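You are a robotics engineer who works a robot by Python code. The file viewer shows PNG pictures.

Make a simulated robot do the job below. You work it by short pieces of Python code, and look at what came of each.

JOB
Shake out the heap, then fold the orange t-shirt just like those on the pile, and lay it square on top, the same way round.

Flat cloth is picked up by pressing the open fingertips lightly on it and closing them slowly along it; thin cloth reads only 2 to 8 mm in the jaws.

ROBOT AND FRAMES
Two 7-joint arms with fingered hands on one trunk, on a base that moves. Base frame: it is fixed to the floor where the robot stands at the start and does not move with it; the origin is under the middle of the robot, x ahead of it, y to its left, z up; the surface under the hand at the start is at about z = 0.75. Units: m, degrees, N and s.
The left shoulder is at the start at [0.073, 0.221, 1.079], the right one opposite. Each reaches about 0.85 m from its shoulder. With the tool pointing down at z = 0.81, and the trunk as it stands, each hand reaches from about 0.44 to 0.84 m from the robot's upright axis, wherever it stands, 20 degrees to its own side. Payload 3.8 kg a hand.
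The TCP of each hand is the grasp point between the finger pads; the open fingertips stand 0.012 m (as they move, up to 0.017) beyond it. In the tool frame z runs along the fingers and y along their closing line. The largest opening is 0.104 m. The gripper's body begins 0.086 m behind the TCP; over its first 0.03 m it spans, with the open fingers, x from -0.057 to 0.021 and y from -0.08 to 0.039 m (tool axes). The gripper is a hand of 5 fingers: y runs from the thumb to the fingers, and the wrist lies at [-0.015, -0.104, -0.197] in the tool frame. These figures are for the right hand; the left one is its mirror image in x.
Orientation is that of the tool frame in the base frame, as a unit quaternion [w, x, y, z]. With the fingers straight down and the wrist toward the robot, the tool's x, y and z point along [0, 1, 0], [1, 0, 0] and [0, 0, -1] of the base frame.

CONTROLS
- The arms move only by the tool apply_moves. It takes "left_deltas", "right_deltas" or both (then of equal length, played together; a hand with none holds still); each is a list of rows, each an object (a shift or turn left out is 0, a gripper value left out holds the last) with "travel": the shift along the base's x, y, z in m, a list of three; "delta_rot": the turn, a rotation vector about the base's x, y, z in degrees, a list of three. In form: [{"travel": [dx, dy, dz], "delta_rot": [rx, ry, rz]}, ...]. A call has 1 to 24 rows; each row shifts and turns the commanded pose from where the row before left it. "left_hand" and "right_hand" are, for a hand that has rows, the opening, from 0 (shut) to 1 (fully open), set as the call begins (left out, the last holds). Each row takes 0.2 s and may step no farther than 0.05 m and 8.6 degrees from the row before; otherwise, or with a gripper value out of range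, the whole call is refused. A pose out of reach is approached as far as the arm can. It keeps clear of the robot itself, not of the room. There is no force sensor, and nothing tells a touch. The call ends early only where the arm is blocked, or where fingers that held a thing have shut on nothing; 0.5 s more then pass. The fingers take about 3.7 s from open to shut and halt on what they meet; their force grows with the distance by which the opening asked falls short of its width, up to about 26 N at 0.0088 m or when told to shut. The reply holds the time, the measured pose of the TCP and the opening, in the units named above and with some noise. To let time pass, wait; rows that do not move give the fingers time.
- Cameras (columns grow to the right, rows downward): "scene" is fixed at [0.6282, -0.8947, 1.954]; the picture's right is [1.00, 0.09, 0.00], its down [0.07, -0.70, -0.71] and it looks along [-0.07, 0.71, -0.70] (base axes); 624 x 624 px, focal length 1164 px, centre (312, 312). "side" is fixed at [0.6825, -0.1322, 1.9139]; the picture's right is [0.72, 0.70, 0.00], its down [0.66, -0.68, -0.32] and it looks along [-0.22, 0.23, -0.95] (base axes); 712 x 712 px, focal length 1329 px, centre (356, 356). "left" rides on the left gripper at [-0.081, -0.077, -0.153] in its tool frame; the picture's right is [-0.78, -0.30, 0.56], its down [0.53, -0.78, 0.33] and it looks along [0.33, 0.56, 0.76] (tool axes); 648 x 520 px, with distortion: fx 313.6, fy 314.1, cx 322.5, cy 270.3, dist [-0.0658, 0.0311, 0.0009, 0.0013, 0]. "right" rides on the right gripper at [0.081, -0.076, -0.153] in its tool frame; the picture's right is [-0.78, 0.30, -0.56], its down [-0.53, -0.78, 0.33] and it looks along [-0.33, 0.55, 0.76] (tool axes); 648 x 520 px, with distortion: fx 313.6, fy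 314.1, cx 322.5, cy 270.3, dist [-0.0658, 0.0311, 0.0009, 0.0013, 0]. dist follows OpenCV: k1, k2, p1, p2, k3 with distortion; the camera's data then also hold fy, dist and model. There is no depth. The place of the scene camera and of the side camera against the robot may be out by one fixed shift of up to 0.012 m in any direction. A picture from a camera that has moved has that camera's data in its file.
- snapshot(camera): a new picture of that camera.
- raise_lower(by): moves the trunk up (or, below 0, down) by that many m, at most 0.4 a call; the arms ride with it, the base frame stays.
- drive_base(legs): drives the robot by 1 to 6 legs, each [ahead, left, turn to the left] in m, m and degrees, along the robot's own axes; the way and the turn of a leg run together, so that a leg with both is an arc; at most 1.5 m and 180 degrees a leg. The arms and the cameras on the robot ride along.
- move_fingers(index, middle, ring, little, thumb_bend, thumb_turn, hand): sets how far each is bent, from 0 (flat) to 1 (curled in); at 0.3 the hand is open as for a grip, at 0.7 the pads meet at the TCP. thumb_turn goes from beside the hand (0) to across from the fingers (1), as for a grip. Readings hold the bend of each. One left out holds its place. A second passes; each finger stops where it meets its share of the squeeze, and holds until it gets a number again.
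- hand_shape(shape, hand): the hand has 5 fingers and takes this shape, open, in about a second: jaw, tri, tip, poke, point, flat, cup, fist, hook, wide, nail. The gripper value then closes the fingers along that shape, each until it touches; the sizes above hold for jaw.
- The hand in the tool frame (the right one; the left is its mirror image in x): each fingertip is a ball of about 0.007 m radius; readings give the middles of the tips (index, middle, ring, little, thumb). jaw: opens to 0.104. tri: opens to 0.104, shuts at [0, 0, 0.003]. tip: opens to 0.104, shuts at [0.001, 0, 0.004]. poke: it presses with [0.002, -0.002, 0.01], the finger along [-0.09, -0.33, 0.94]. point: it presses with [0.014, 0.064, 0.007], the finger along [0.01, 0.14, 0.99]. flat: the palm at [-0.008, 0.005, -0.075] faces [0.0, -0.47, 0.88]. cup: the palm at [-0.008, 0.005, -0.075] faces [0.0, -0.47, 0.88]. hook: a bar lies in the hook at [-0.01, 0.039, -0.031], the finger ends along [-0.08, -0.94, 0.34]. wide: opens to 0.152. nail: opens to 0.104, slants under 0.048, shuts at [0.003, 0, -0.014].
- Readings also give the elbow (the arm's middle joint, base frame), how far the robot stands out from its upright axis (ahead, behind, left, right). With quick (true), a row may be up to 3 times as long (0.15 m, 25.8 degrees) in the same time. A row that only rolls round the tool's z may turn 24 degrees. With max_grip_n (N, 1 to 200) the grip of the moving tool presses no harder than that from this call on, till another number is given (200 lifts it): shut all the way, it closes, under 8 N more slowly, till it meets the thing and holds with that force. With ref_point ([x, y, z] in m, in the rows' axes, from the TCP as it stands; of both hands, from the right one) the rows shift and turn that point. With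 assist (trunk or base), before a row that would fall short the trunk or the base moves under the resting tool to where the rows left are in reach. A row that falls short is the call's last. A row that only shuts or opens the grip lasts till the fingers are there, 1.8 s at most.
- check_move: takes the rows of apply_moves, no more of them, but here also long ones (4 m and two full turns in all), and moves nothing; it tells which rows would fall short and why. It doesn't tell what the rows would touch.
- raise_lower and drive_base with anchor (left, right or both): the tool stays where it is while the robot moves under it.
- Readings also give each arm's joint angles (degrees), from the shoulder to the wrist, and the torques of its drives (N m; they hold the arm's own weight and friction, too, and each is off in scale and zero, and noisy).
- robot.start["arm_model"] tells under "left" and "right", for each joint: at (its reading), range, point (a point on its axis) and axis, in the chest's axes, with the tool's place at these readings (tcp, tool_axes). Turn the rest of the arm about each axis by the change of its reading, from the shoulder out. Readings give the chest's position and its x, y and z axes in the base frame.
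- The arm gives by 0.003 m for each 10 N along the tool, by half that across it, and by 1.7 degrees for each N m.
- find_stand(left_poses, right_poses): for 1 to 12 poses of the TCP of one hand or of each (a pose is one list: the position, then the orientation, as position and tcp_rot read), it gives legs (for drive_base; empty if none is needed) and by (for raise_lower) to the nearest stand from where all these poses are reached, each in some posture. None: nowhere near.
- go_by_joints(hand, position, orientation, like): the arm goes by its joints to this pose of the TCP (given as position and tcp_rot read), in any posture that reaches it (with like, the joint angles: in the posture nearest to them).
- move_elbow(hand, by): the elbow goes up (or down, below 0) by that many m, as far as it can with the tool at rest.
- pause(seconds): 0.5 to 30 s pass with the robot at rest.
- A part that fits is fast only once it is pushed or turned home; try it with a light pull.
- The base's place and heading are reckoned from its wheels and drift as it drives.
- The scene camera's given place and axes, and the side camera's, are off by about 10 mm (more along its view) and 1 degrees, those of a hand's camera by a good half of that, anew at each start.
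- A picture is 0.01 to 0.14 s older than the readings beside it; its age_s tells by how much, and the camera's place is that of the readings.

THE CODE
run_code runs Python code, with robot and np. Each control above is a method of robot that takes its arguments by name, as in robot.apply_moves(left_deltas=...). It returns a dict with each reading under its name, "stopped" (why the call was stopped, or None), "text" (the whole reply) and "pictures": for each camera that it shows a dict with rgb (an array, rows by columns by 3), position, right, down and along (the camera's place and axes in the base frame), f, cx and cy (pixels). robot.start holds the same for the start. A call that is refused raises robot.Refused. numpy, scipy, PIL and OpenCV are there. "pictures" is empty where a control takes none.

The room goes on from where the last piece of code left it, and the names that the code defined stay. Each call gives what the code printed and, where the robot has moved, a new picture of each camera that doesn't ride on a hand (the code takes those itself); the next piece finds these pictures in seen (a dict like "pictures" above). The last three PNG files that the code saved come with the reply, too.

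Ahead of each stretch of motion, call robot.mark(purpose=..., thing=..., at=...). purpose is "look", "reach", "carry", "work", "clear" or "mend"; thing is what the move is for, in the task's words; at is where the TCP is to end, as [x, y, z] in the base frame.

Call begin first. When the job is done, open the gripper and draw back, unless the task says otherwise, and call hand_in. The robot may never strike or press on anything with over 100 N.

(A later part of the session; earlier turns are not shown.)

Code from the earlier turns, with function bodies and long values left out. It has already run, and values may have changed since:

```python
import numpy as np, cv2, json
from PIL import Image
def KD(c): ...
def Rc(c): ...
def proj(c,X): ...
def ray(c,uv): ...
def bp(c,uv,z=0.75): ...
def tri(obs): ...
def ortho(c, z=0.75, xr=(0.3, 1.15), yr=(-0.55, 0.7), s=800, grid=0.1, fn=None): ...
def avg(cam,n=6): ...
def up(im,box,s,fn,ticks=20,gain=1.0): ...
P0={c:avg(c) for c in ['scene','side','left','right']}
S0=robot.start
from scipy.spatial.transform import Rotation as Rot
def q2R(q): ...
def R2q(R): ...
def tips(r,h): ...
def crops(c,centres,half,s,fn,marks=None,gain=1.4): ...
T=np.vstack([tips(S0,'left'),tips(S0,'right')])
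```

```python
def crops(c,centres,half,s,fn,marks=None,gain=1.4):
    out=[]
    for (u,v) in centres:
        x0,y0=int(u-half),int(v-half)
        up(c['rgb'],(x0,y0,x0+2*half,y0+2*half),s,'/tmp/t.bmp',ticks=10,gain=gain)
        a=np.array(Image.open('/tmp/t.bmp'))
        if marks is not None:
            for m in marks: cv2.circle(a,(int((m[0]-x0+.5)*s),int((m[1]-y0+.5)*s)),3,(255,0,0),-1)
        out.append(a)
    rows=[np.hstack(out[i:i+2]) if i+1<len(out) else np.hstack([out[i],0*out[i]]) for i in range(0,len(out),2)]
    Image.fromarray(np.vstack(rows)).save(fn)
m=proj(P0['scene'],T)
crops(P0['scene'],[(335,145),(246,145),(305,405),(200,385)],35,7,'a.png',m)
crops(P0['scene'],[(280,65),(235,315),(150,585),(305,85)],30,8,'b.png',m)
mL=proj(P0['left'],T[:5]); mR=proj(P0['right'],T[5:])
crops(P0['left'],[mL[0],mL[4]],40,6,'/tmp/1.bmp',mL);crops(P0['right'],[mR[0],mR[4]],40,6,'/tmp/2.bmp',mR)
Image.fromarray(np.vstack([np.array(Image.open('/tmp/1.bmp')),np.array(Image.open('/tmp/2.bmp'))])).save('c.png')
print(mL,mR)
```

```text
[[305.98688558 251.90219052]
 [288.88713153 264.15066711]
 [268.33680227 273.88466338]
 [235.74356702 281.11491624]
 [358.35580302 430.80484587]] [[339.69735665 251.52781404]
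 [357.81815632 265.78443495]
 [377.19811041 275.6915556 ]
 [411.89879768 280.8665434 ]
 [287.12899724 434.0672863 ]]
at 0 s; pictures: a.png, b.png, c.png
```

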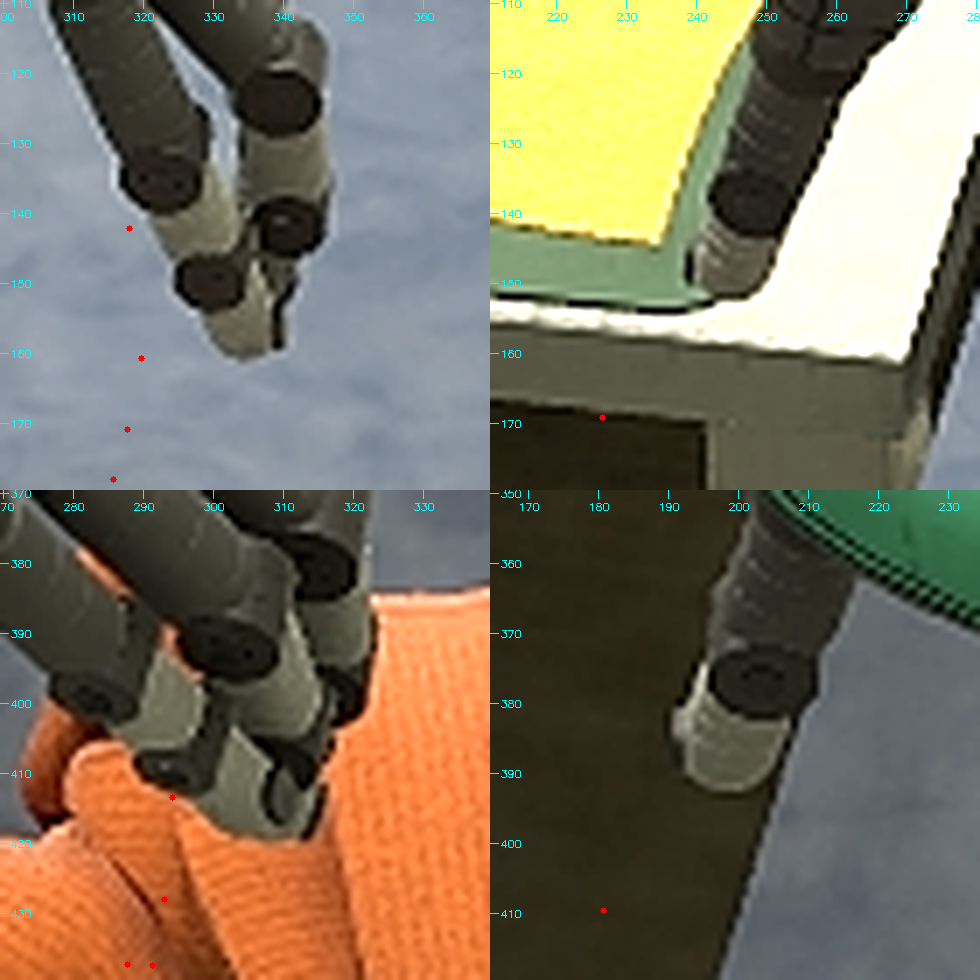

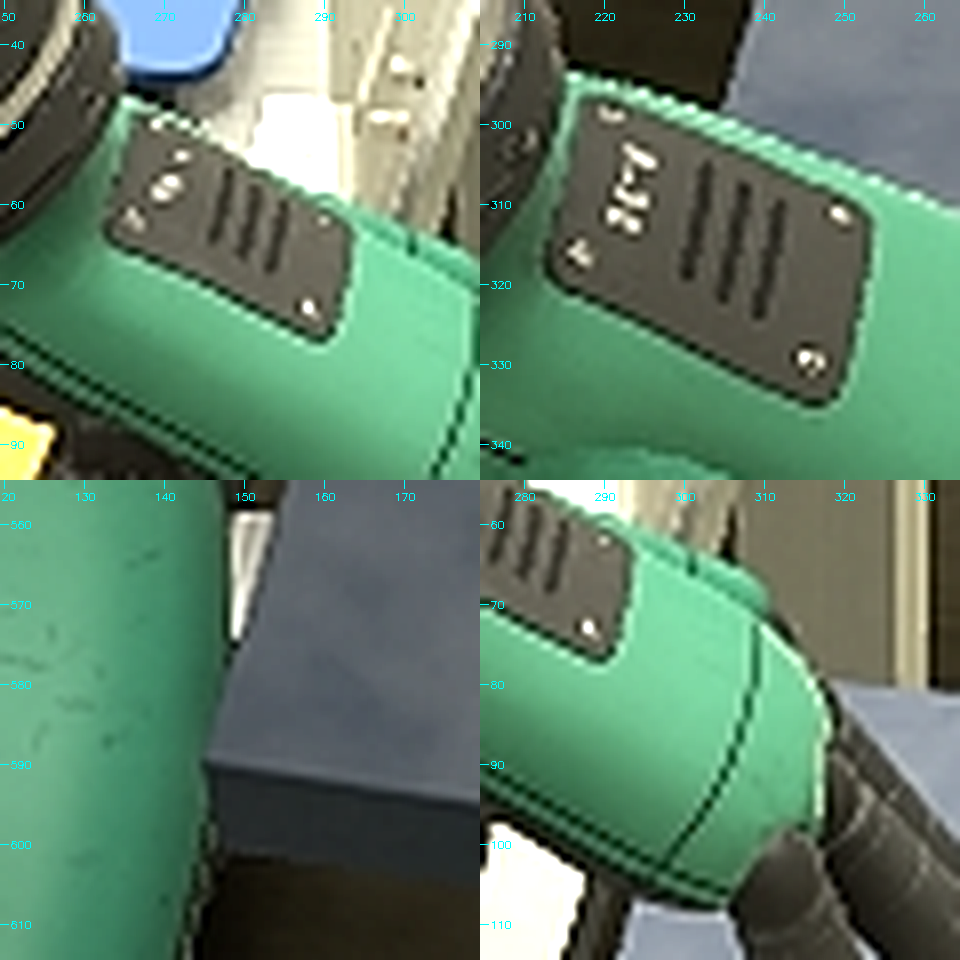

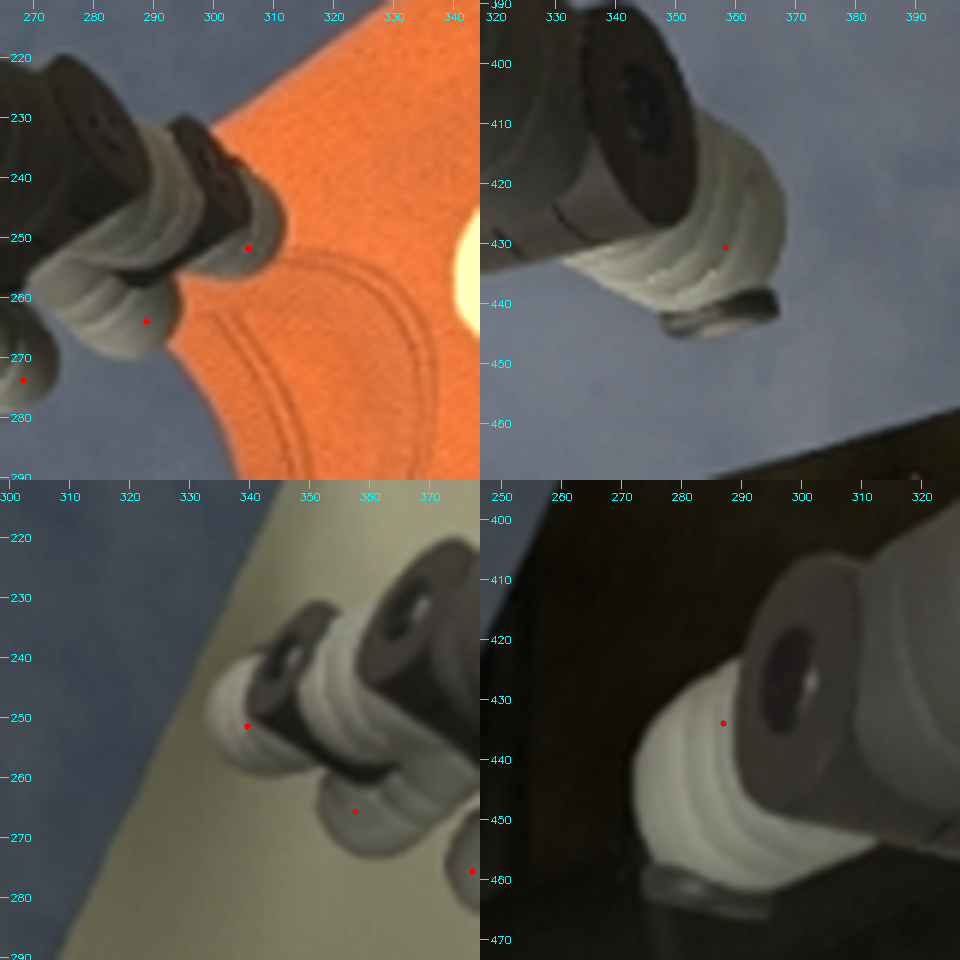

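```python
from scipy.optimize import least_squares
pts={
'sun':dict(scene=(416.7,267.7),side=(689.5,385),left=(355.7,253.5)),
'F1':dict(scene=(373.8,278.3),side=(616.5,364),left=(389.3,272.7)),
'F2':dict(scene=(372.3,290),side=(598,382),left=(404.7,263.5)),
'D1':dict(scene=(390.7,298.5),side=(612,413),left=(404.5,244.2)),
'D2':dict(scene=(389,309.7),side=(594,429),left=(419.2,236)),
'Y1':dict(scene=(425.5,314.2),side=(637.5,471.5),left=(404,209.5)),
'Y2':dict(scene=(434,303.5),side=(662.5,462),left=(388,213.5)),
'Y3':dict(scene=(448.5,299.5),side=(689,469.5),left=(376.5,208)),
'hemA':dict(side=(456,511),right=(71.5,199.5),scene=(354.5,383),left=(538,197)),
'hemB':dict(side=(386,465.5),right=(33,251),left=(601,236)),
'col1':dict(side=(253.5,501),right=(83.5,367),scene=(239,461)),
'col2':dict(side=(292,458.5),right=(32.5,344.5),scene=(242,425.5)),
'slv':dict(side=(329,517),right=(102,283.5)),
'cuffA':dict(side=(422.5,476),right=(33,240),left=(556.5,246)),
'Yh':dict(side=(303,555.5),right=(137.5,303),scene=(294.5,448.5)),
'sc1':dict(scene=(221,298.7),side=(80.5,506.3)),
'sc2':dict(scene=(217,316),side=(48.5,537.5)),
'sc3':dict(scene=(249.5,311),side=(117.3,544)),
'tc':dict(scene=(145.5,589.5),right=(207,508)),
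}
known=[('scene',T[0],(334.5,155.5),2),('scene',T[4],(245,147.5),2),('scene',T[9],(198.5,387),2),
('side',T[0],(610.5,215),4),('side',T[4],(497,110),5),('side',T[5],(220.5,636),4),('side',T[8],(156,688),4),
('left',T[0],(303,248),2.5),('left',T[1],(286,261),2.5),('left',T[4],(354,426),4),
('right',T[5],(342.5,250),2.5),('right',T[6],(361,263.5),2.5),('right',T[9],(286,446),6)]
names=['scene','side','left','right']
def corr(c,p):
    # p: shift in camera axes, rotation in camera axes
    d=dict(c);R=Rc(c);d['position']=np.array(c['position'])+p[:3]@R
    R2=Rot.from_rotvec(p[3:6]).as_matrix()@R
    d['right'],d['down'],d['along']=R2;return d
# table front edge points
def edgepts(c,p0,p1,n=8):
    g=c['rgb'].astype(float);g=g[...,2]-0.5*g[...,1];g=cv2.GaussianBlur(g,(0,0),1)
    p0=np.array(p0,float);p1=np.array(p1,float);t=(p1-p0)/np.linalg.norm(p1-p0);nn=np.array([-t[1],t[0]]);o=[]
    for a in np.linspace(0,1,n):
        s=np.arange(-6,6,.1);q=p0+a*(p1-p0)+s[:,None]*nn
        from scipy.ndimage import map_coordinates
        v=map_coordinates(g,[q[:,1],q[:,0]],order=3);k=np.argmax(abs(np.gradient(v)));o.append(q[k])
    return np.array(o)
E={'scene':edgepts(P0['scene'],(165,535),(195,445),3).tolist()+edgepts(P0['scene'],(244,275),(268,190),3).tolist(),
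   'side':edgepts(P0['side'],(330,340),(550,152),5).tolist(),
   'left':edgepts(P0['left'],(400,458),(640,387),5).tolist(),
   'right':edgepts(P0['right'],(5,429),(130,478),5).tolist()}
keys=list(pts)
X0=np.array([tri([(P0[c],uv) for c,uv in pts[k].items()])[0] for k in keys])
def res(x):
    C={n:corr(P0[n],x[6*i:6*i+6]) for i,n in enumerate(names)};r=[]
    for i,n in enumerate(names):
        sp,sr=(0.010,np.radians(0.8)) if i<2 else (0.005,np.radians(0.5))
        r+=list(x[6*i:6*i+3]/sp)+list(x[6*i+3:6*i+6]/sr)
    X=x[27:].reshape(-1,3);zt,ex,ea=x[24:27]
    for j,k in enumerate(keys):
        for c,uv in pts[k].items(): r+=list((proj(C[c],X[j])[0]-uv)/(0.8 if c!='side' else 1.2))
    for c,Xk,uv,s in known: r+=list((proj(C[c],Xk)[0]-uv)/s)
    r.append((X[keys.index('tc'),2]-zt)/0.001); r.append((zt-0.75)/0.01)
    for c in E:
        Q=bp(C[c],E[c],zt); r+=list((Q[:,0]-ex-ea*Q[:,1])/0.003)
    return np.array(r)
sol=least_squares(res,np.r_[np.zeros(24),0.75,0.36,0.06,X0.ravel()],loss='soft_l1')
CAL={n:sol.x[6*i:6*i+6] for i,n in enumerate(names)}
for n in names: print(n,CAL[n][:3].round(4),np.degrees(CAL[n][3:]).round(2))
print(sol.x[24:27],sol.cost)
for k,X in zip(keys,sol.x[27:].reshape(-1,3)): print(k,X.round(4))
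print(res(sol.x)[24:].round(1))
C0={n:corr(P0[n],CAL[n]) for n in names}
```

```text
scene [-0.0057  0.0066  0.002 ] [0.78 0.65 0.3 ]
side [-0.0016  0.001   0.0133] [-0.19  0.29 -0.17]
left [ 0.0017 -0.0001  0.0015] [ 0.76 -0.08  0.13]
right [-0.0015  0.0008  0.009 ] [-0.05 -0.23 -0.14]
[0.75458788 0.36205525 0.06700883] 14.388894117088553
sun [0.6398 0.3134 0.8093]
F1 [0.582  0.2826 0.813 ]
F2 [0.5814 0.2595 0.8128]
D1 [0.6077 0.2478 0.8098]
D2 [0.6062 0.2265 0.8093]
Y1 [0.6565 0.2244 0.8075]
Y2 [0.6668 0.2456 0.8078]
Y3 [0.6869 0.2557 0.8079]
hemA [0.569  0.0949 0.8018]
hemB [0.4993 0.0812 0.8044]
col1 [ 0.4312 -0.0133  0.7596]
col2 [0.4307 0.0349 0.7717]
slv [0.4995 0.0137 0.8242]
cuffA [0.5227 0.1052 0.7618]
Yh [ 0.5039 -0.0222  0.8063]
sc1 [ 0.4509 -0.1253  1.1639]
sc2 [ 0.4514 -0.1497  1.1651]
sc3 [ 0.4779 -0.1252  1.1498]
tc [ 0.3502 -0.2048  0.7546]
[-0.6  0.2  0.2  0.2 -0.2 -0.1  0.5 -0.2 -0.4  0.1 -0.   0.2  0.4 -0.4
 -0.1  0.1  0.3  0.3  0.4 -0.1 -0.2 -0.1  0.1  0.1  0.  -0.2  0.   0.1
  0.2  0.1  0.2 -0.  -0.1 -0.1  0.1  0.  -0.4  0.2  0.4 -0.   0.  -0.2
 -0.1 -0.1  0.   0.1  0.   0.   0.4 -0.4  0.3 -0.6 -0.3  0.4  0.3  0.2
 -0.6 -0.3 -0.3  2.9 -1.8 -2.7  0.2 -0.2  0.2 -0.2 -0.4  0.1 -0.4 -0.1
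 -0.2  0.3  1.7 -0.   0.1 -0.1  0.1  0.1  0.2  0.   0.2 -0.5  0.5  0.5
  0.1  0.2 -0.  -0.3 -0.5  0.1 -0.2 -0.1  0.1  0.1  0.2  0.1 -0.1 -0.1
 -0.1 -0.   0.   0.   0.2  0.1 -0.1  0.1 -0.2  0.6 -0.1 -0.   0.2 -0.2
 -0.3  0.2 -0.2  0.2 -0.3 -0.1  0.3  0.1 -0.  -0.1 -0.1 -0.4  0.   0.4
 -0.4 -0.1 -0.3  0.4  0.2 -0.5  0.   0.5  0.2  0.2  0.1  0.1  0.1  0.1
 -0.1 -0.1 -0.1 -0.1 -0.2  0.   0.   0.1  0.1  0.1 -0.3 -0.2 -0.1 -0.1
  0. ]
at 0 s; pictures: none, as the robot has not moved
```

```python
ZT=0.753
def cam(n,k=3):
    return corr(avg(n,k),CAL[n])
a=ortho(C0['scene'],0.807,(0.5,0.8),(0.13,0.48),1500,0.05)
b=ortho(C0['left'],0.807,(0.5,0.8),(0.13,0.48),1500,0.05)
c=ortho(C0['side'],0.807,(0.5,0.8),(0.13,0.48),1500,0.05)
d=ortho(C0['right'],0.807,(0.5,0.8),(0.13,0.48),1500,0.05)
Image.fromarray(np.vstack([np.hstack([a,b]),np.hstack([c,d])])).save('a.png')
ortho(C0['side'],0.79,(0.38,0.70),(-0.15,0.17),3000,0.05,'b.png')
print(bp(C0['right'],[(351,198),(207,508),(135,5)],ZT),bp(C0['left'],[(176,518),(245,207),(510,3)],ZT),bp(C0['scene'],[(320,80.5),(620,108)],ZT))
```

```text
[[ 0.91831036 -0.23727729  0.753     ]
 [ 0.35009659 -0.20538454  0.753     ]
 [ 0.95318417  0.27217527  0.753     ]] [[ 0.41839183  0.83927337  0.753     ]
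 [ 0.97161351  0.52666733  0.753     ]
 [ 0.92941857 -0.10332472  0.753     ]] [[0.4495361  0.84322872 0.753     ]
 [0.97480565 0.81165212 0.753     ]]
at 0 s; pictures: a.png, b.png
```

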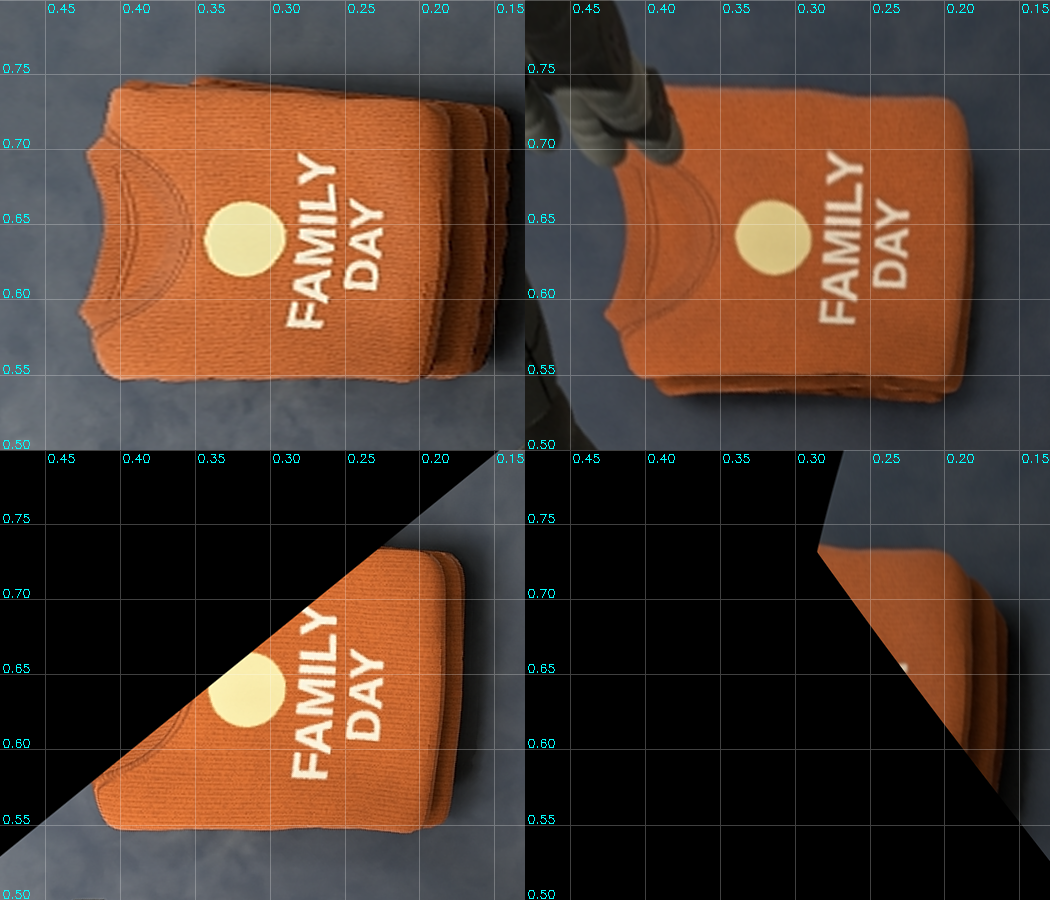

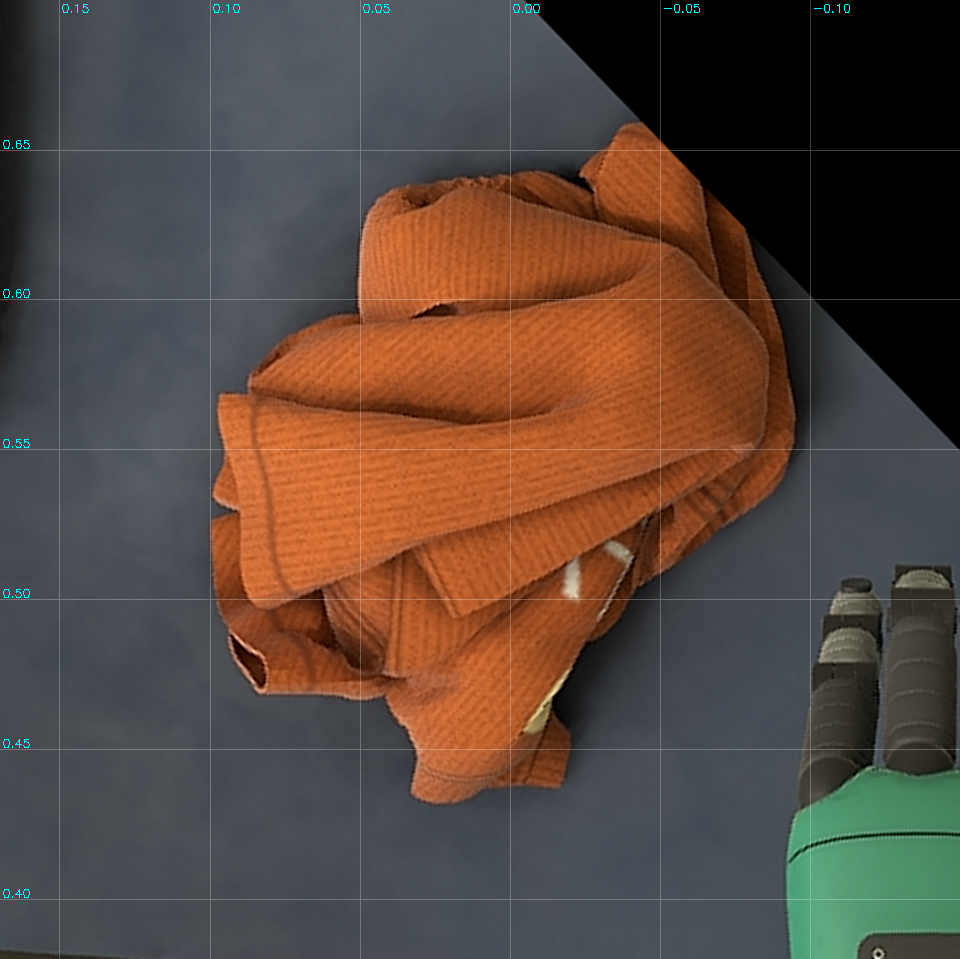

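```python
def enh(c,box,s,fn,clip=2.5):
    x0,y0,x1,y1=box
    im=c['rgb'].copy()
    lab=cv2.cvtColor(im,cv2.COLOR_RGB2LAB)
    L=lab[...,0].astype(np.float32)
    m=cv2.GaussianBlur(L,(0,0),8)
    lab[...,0]=np.clip(150*(L+5)/(m+5)*(0.6+0.4*m/110),0,255).astype(np.uint8)
    up(cv2.cvtColor(lab,cv2.COLOR_LAB2RGB),box,s,fn)
Ps=cam('scene',16);Pd=cam('side',12);Pr=cam('right',16)
enh(Ps,(232,410,425,530),6.5,'a.png')
enh(Pd,(245,435,405,712),4.2,'b.png')
enh(Pr,(0,230,230,375),5.4,'c.png')
```

```text
at 0 s; pictures: a.png, b.png, c.png
```

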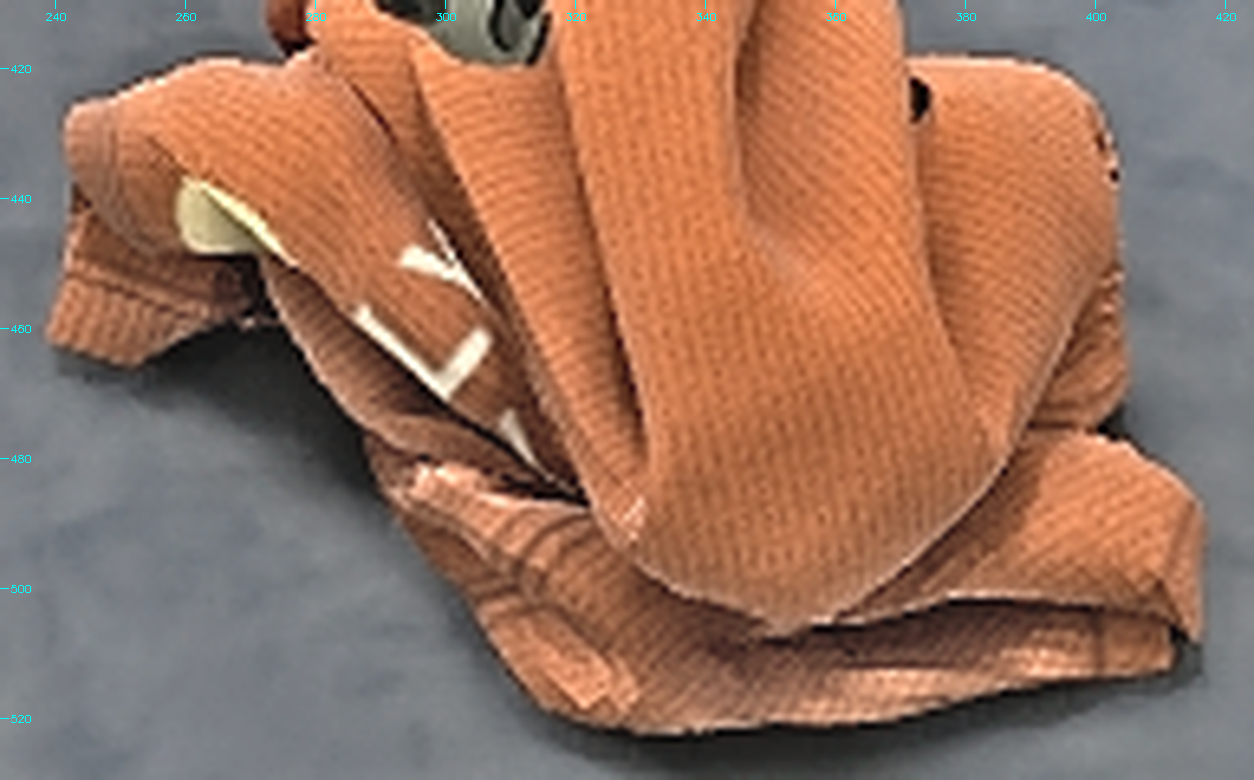

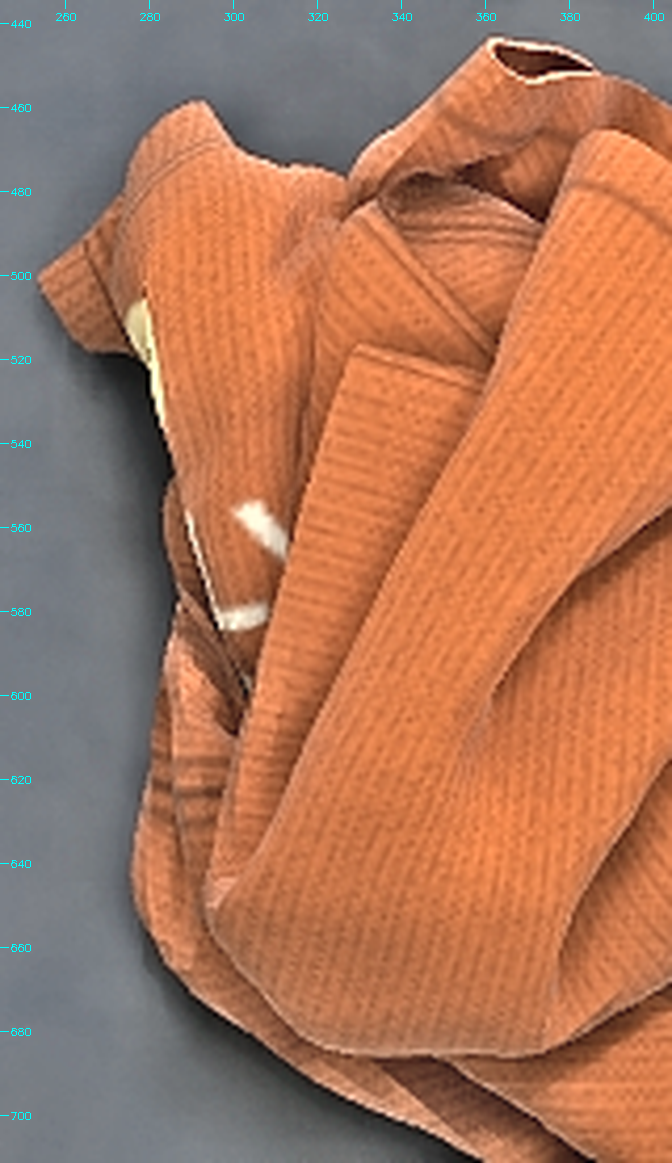

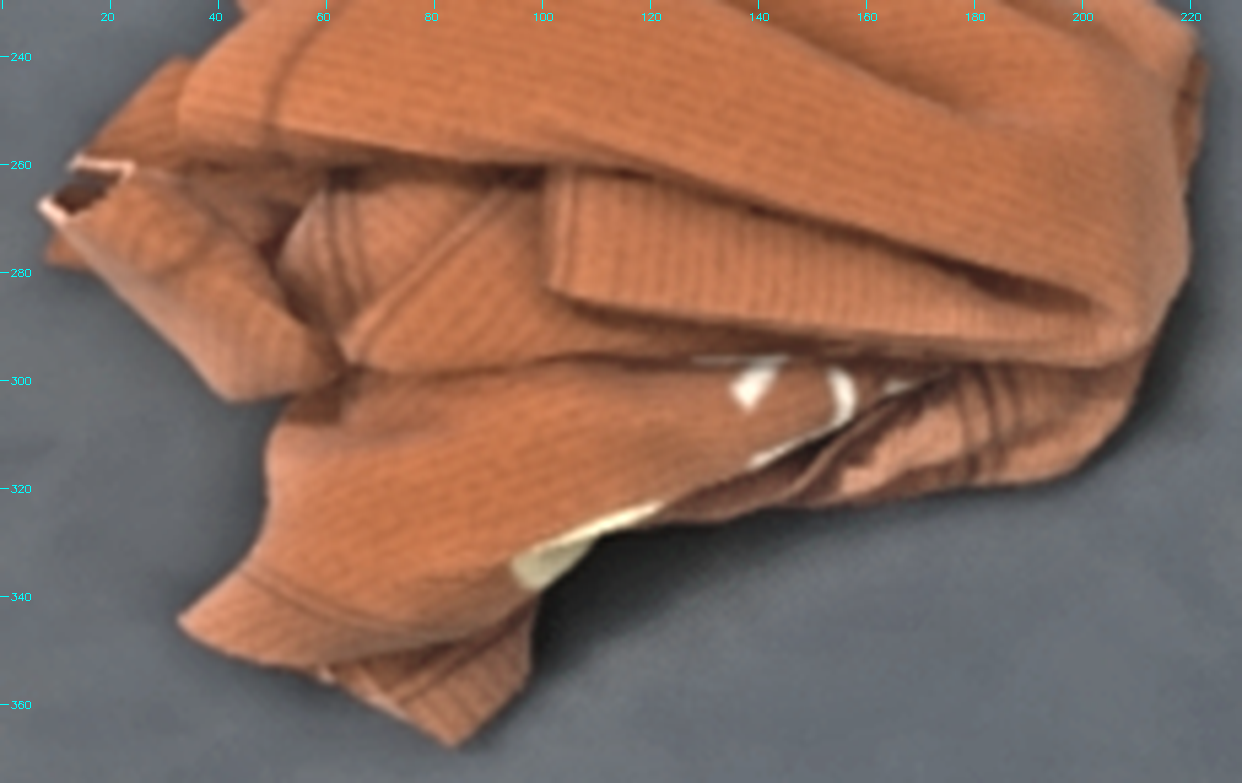

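```python
AM=robot.start['arm_model']
def fk_chest(h,q,pts=False):
    m=AM[h];R=np.eye(3);t=np.zeros(3);J=[];Pn=[]
    for i in range(7):
        a=np.array(m['axis'][i]);a/=np.linalg.norm(a);p=np.array(m['point'][i])
        J.append((R@a,R@p+t));Pn.append(R@p+t)
        Ri=Rot.from_rotvec(a*np.radians(q[i]-m['at'][i])).as_matrix()
        t=t+R@(p-Ri@p);R=R@Ri
    T0=np.array(m['tool_axes']).T;U,_,V=np.linalg.svd(T0);T0=U@V
    return R@np.array(m['tcp'])+t,R@T0,J
def chest(r): return np.array(r['chest position']),np.array(r['chest axes']).T
def ik(h,pos,R,q0,ch,iters=60):
    cp,cR=ch;p=cR.T@(np.array(pos)-cp);Rt=cR.T@R;q=np.array(q0,float)
    lim=np.array(AM[h]['range']);lo,hi=lim[:,0]+3,lim[:,1]-3
    for it in range(iters):
        x,Rx,J=fk_chest(h,q)
        e=np.r_[p-x,0.25*Rot.from_matrix(Rt@Rx.T).as_rotvec()]
        if np.linalg.norm(e)<5e-4:break
        Jm=np.array([np.r_[np.cross(a,x-o),0.25*a] for a,o in J]).T
        for k in range(3):
            dq=Jm.T@np.linalg.solve(Jm@Jm.T+1e-4*np.eye(6),e)
            dq=np.degrees(dq);dq*=min(1,20/max(abs(dq).max(),1e-9))
            bad=((q<=lo+1e-6)&(dq<0))|((q>=hi-1e-6)&(dq>0))
            if not bad.any():break
            Jm[:,bad]=0
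        q=np.clip(q+dq,lo,hi)
    return q,np.linalg.norm(e),cp+cR@J[3][1]
RD=np.array([[0,1,0],[1,0,0],[0,0,-1.]]).T
def ori(yaw=0,pitch=0,roll=0):
    # yaw about base z; pitch>0 swings the fingertips toward the tool's +y (away from the wrist); roll>0 swings them to the hand's left
    return (Rot.from_euler('z',yaw,degrees=True)*Rot.from_euler('y',-pitch,degrees=True)*Rot.from_euler('x',roll,degrees=True)).as_matrix()@RD
ch=chest(S0)
for h in ['left','right']:
    x,R,_=fk_chest(h,S0[h+'_joint angles']);print(ch[0]+ch[1]@x,S0[h+'_position'])
def yawrange(h,pos,pitch=0,ch=ch):
    out=[]
    q0,e,_=ik(h,pos,ori(0,pitch),S0[h+'_joint angles'],ch,200)
    for sg in (-1,1):
        q=q0;ok=[]
        for y in range(0,190,10):
            q,e,el=ik(h,pos,ori(sg*y,pitch),q,ch)
            if e<2e-3: ok.append(sg*y)
        out+=ok
    return (min(out),max(out),len(out)) if out else None
for x in [0.42,0.55,0.7,0.84]:
    print(x,[(y,yawrange('left',[x,y,0.765])) for y in (-0.2,0,0.2,0.4)])
```

```text
[0.46486156 0.29318922 1.02189156] [0.4649, 0.2936, 1.0218]
[ 0.47906277 -0.12576484  1.03427933] [0.4794, -0.1255, 1.0338]
0.42 [(-0.2, (-150, 20, 19)), (0, (-180, 70, 27)), (0.2, (-180, 90, 29)), (0.4, (-180, 130, 33))]
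0.55 [(-0.2, (-100, 10, 13)), (0, (-160, 120, 30)), (0.2, (-180, 120, 32)), (0.4, (-140, 170, 33))]
0.7 [(-0.2, None), (0, (-60, 40, 12)), (0.2, (-70, 80, 17)), (0.4, (-40, 80, 14))]
0.84 [(-0.2, None), (0, None), (0.2, None), (0.4, None)]
at 0 s; pictures: none, as the robot has not moved
```

```python
def pose(p,R): return [float(v) for v in p]+[float(v) for v in R2q(R)]
for L,Rr in [([pose([0.84,0.15,0.765],ori(0))],[pose([0.84,-0.15,0.765],ori(0))]),
             ([pose([0.84,0.15,0.765],ori(-70))],[pose([0.45,0.15,0.765],ori(70))]),
             ([pose([0.84,0.15,1.22],ori(0,50))],[pose([0.84,-0.15,1.22],ori(0,50))]),
             ([pose([0.645,-0.055,0.765],ori(-80))],[pose([0.435,0,0.765],ori(20))]),
             ([pose([0.41,0.17,0.765],ori(0))],[pose([0.41,-0.17,0.765],ori(0))])]:
    try:
        r=robot.find_stand(left_poses=L,right_poses=Rr);print(r['text'])
    except robot.Refused as e: print('ref',e)
up(C0['side']['rgb'],(0,60,400,560),2.2,'a.png',gain=1.8)
up(C0['scene']['rgb'],(0,380,330,624),3,'b.png',gain=1.8)
up(C0['right']['rgb'],(0,300,648,520),2,'c.png',gain=3)
print(tri([(C0['side'],(297,318)),(C0['left'],(612,474))]))
print(tri([(C0['side'],(297,318)),(C0['right'],(100,506))]))
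```

```text
legs: [[0.15, 0.075, 0.0]]
by: -0.1
legs: [[0.15, 0.075, 0.0], [0.0, 0.0, -15.0]]
by: -0.1
legs: [[0.15, 0.075, 0.0]]
by: 0.0
legs: [[0.0, 0.0, -15.0]]
by: -0.1
legs: []
by: 0.0
(array([0.2753569 , 0.18873077, 0.53320955]), [0.0054, 0.0054])
(array([ 0.47654168, -0.01187661,  1.34941845]), [0.0378, 0.0378])
at 0 s; pictures: scene, side, a.png, b.png, c.png
```

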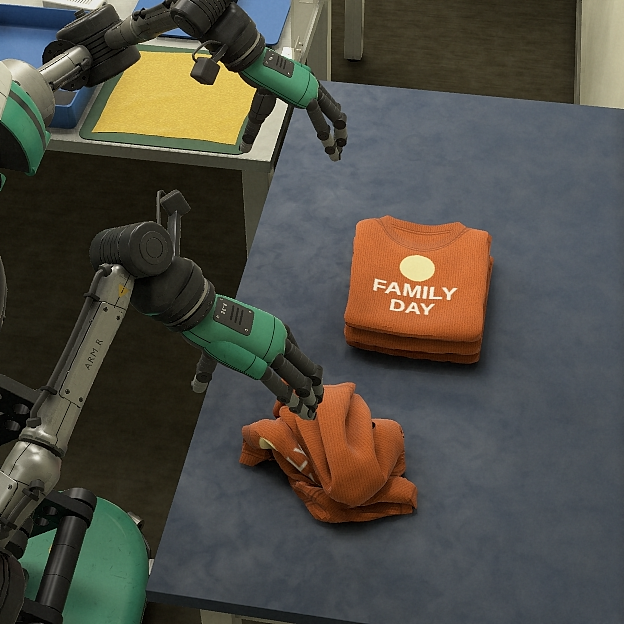

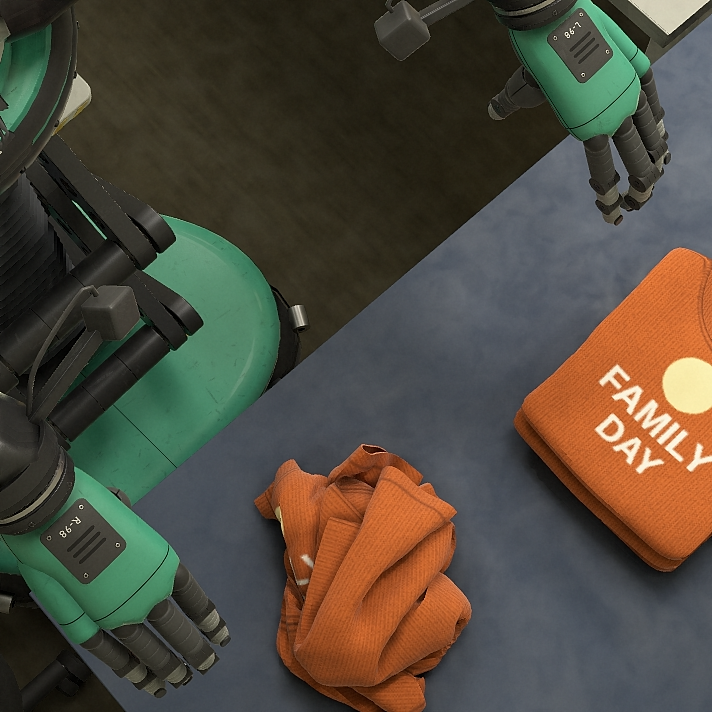

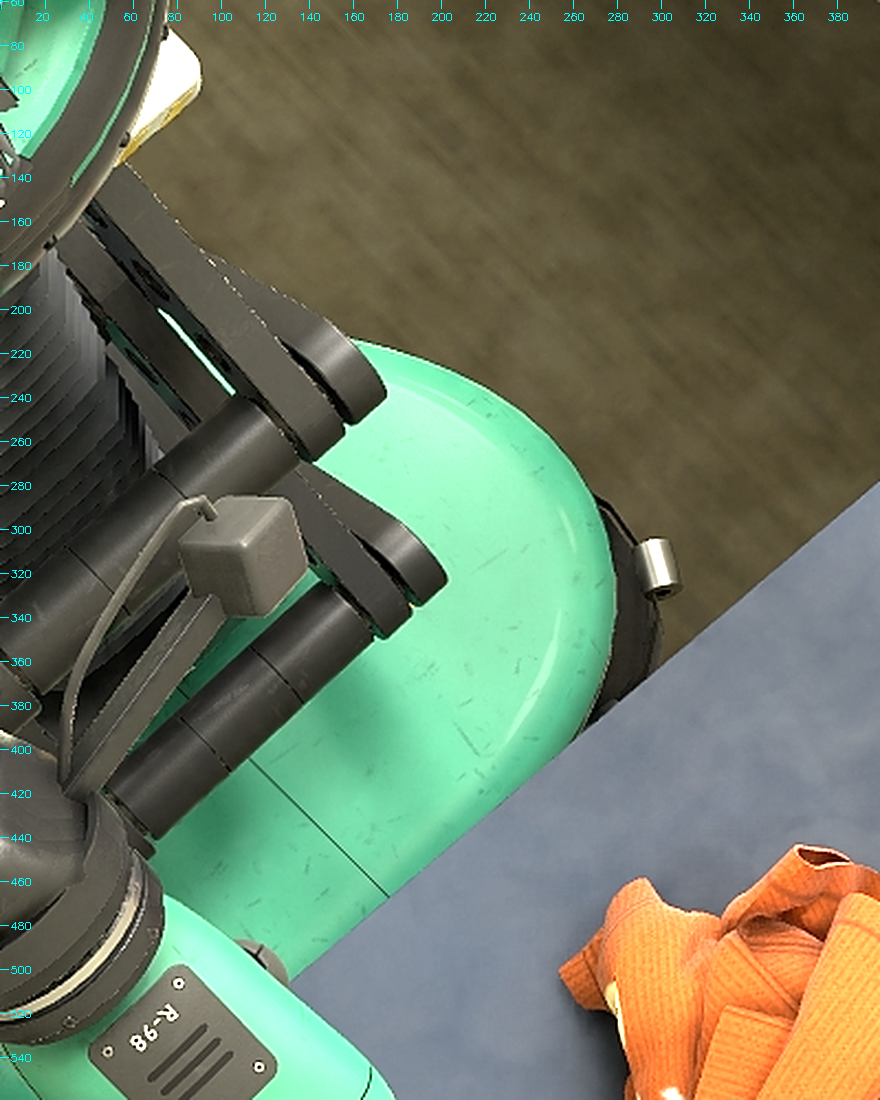

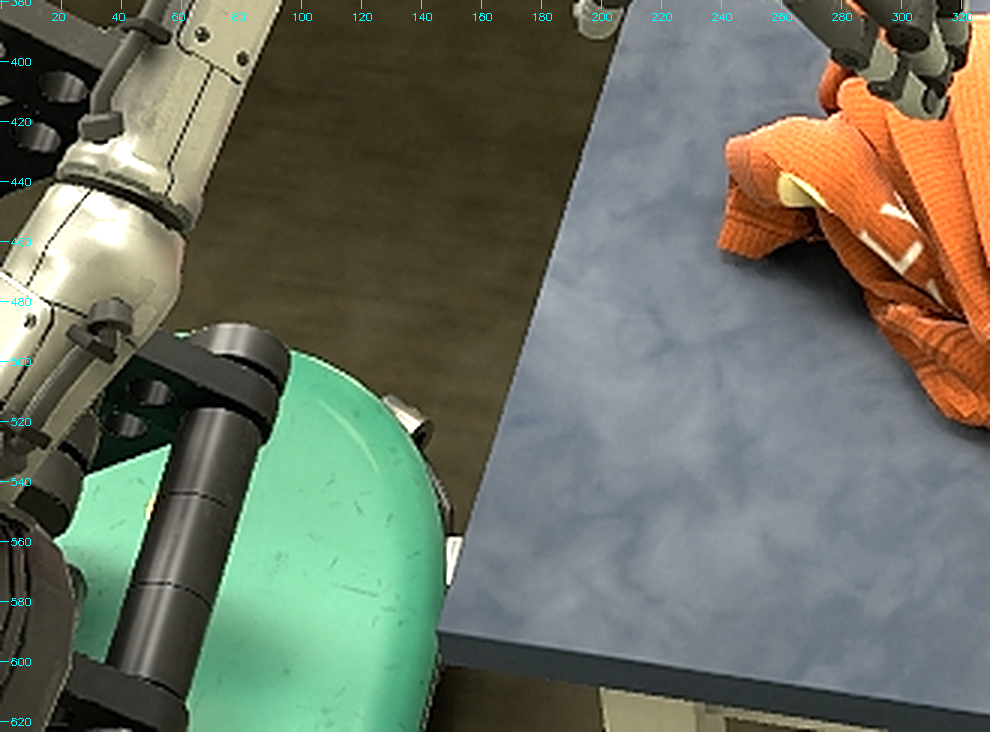

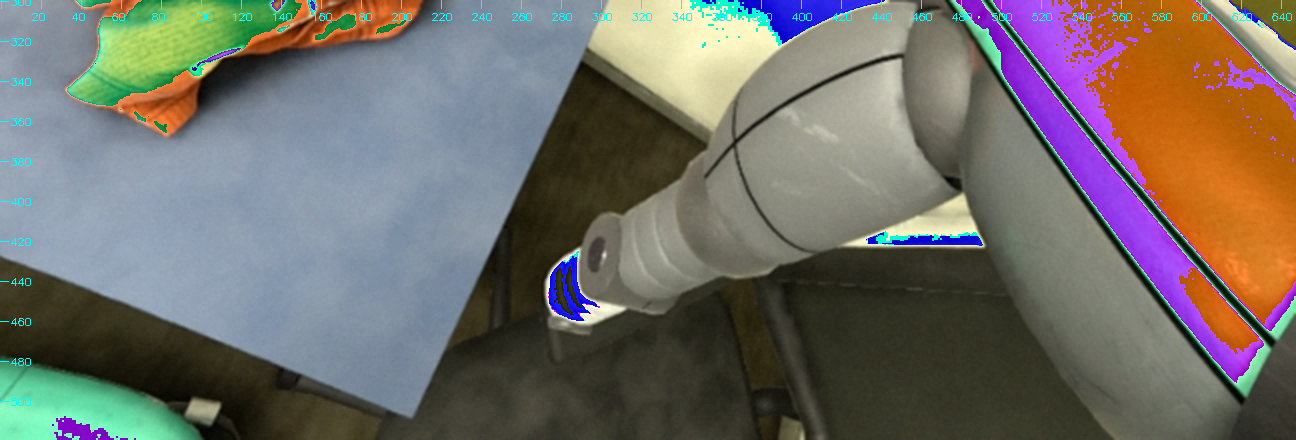

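```python
for n,a,b in [('lowknee',(190,318),(80,494)),('upknee',(162,232),(80,494)),('wheel',(297,318),(135,521))]:
    print(n,tri([(C0['side'],a),(C0['scene'],b)]))
for z in (0.4,0.5,0.6,0.7,0.8): print(z,bp(C0['side'],[(203,322),(175,238),(120,385),(75,300)],z)[:,:2].round(3).tolist())
for z in (0.72,0.7,0.65): print('leg',z,bp(C0['scene'],[(200,610),(232,614)],z).round(3).tolist())
up(C0['left']['rgb'],(150,380,648,520),2.4,'a.png',gain=2.5)
# right sleeve
print('cuff a',tri([(C0['scene'],(416,487)),(C0['right'],(207,226))]))
print('cuff b',tri([(C0['scene'],(416,508)),(C0['right'],(222,240))]))
print('cuff c',tri([(C0['scene'],(400,477)),(C0['side'],(423,677))]))
print('shoulder',tri([(C0['scene'],(311,497)),(C0['side'],(288,623)),(C0['right'],(183,316))]))
print(bp(C0['scene'],[(411,512),(400,513),(370,519),(340,522),(315,518)],ZT+0.003).round(3))
```

```text
lowknee (array([0.15431604, 0.11763581, 0.46371629]), [0.0058, 0.0058])
upknee (array([0.09344342, 0.16143264, 0.43517156]), [0.0449, 0.0449])
wheel (array([0.16716692, 0.26866729, 0.17727205]), [0.0031, 0.0031])
0.4 [[0.152, 0.135], [0.048, 0.188], [0.139, 0.012], [0.02, 0.047]]
0.5 [[0.188, 0.117], [0.09, 0.166], [0.175, 0.002], [0.064, 0.035]]
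0.6 [[0.223, 0.1], [0.132, 0.145], [0.211, -0.007], [0.108, 0.023]]
0.7 [[0.258, 0.082], [0.174, 0.124], [0.247, -0.017], [0.152, 0.011]]
0.8 [[0.293, 0.064], [0.216, 0.103], [0.283, -0.026], [0.196, -0.0]]
leg 0.72 [[0.412, -0.205, 0.72], [0.45, -0.206, 0.72]]
leg 0.7 [[0.408, -0.194, 0.7], [0.447, -0.195, 0.7]]
leg 0.65 [[0.4, -0.166, 0.65], [0.44, -0.167, 0.65]]
cuff a (array([ 0.6567505 , -0.03405999,  0.76406408]), [0.0001, 0.0001])
cuff b (array([ 0.65693862, -0.06167481,  0.75662814]), [0.0019, 0.0019])
cuff c (array([ 0.63861871, -0.02046229,  0.76336989]), [0.0023, 0.0023])
shoulder (array([ 0.52787112, -0.06931419,  0.77155073]), [0.0022, 0.002, 0.0041])
[[ 0.653 -0.066  0.756]
 [ 0.639 -0.069  0.756]
 [ 0.603 -0.081  0.756]
 [ 0.567 -0.09   0.756]
 [ 0.536 -0.087  0.756]]
at 0 s; pictures: a.png
```

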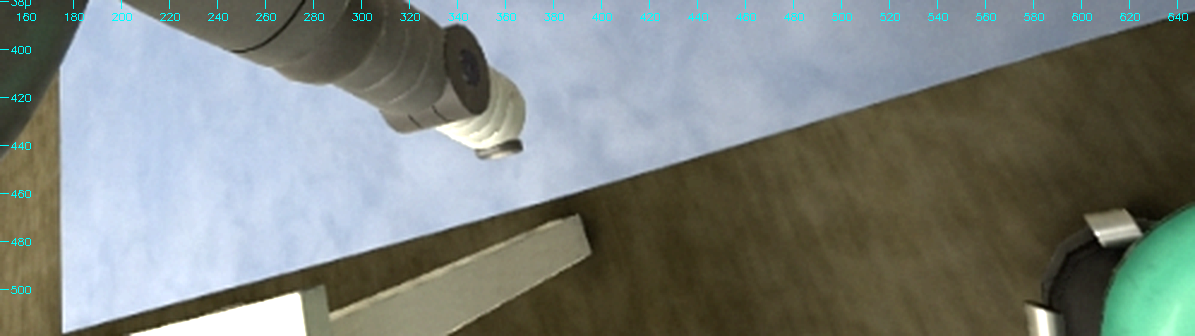

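```python
c=dict(C0['right']);c['rgb']=(255*(c['rgb']/255.)**0.5).astype(np.uint8)
Image.fromarray(c['rgb']).resize((1296,1040),Image.LANCZOS).save('a.png')
for z in (0.05,0.48,0.75,1.0):
    print(z,bp(c,[(143,490),(190,519),(230,470),(375,470),(385,440),(490,424),(410,519),(300,330)],z)[:,:2].round(2).tolist())
print(bp(C0['side'],[(25,695),(60,655),(5,690)],0.05).round(2))
```

```text
0.05 [[0.25, -0.27], [0.22, -0.43], [0.37, -0.49], [0.54, -1.1], [0.66, -1.12], [1.0, -1.92], [0.41, -1.34], [0.91, -0.55]]
0.48 [[0.31, -0.19], [0.29, -0.29], [0.38, -0.32], [0.49, -0.7], [0.56, -0.71], [0.78, -1.21], [0.41, -0.85], [0.72, -0.36]]
0.75 [[0.35, -0.13], [0.34, -0.19], [0.39, -0.22], [0.46, -0.44], [0.5, -0.45], [0.63, -0.76], [0.41, -0.54], [0.6, -0.24]]
1.0 [[0.38, -0.08], [0.38, -0.11], [0.4, -0.12], [0.43, -0.21], [0.45, -0.22], [0.5, -0.34], [0.41, -0.25], [0.49, -0.13]]
[[ 0.25 -0.34  0.05]
 [ 0.24 -0.28  0.05]
 [ 0.22 -0.36  0.05]]
at 0 s; pictures: a.png
```

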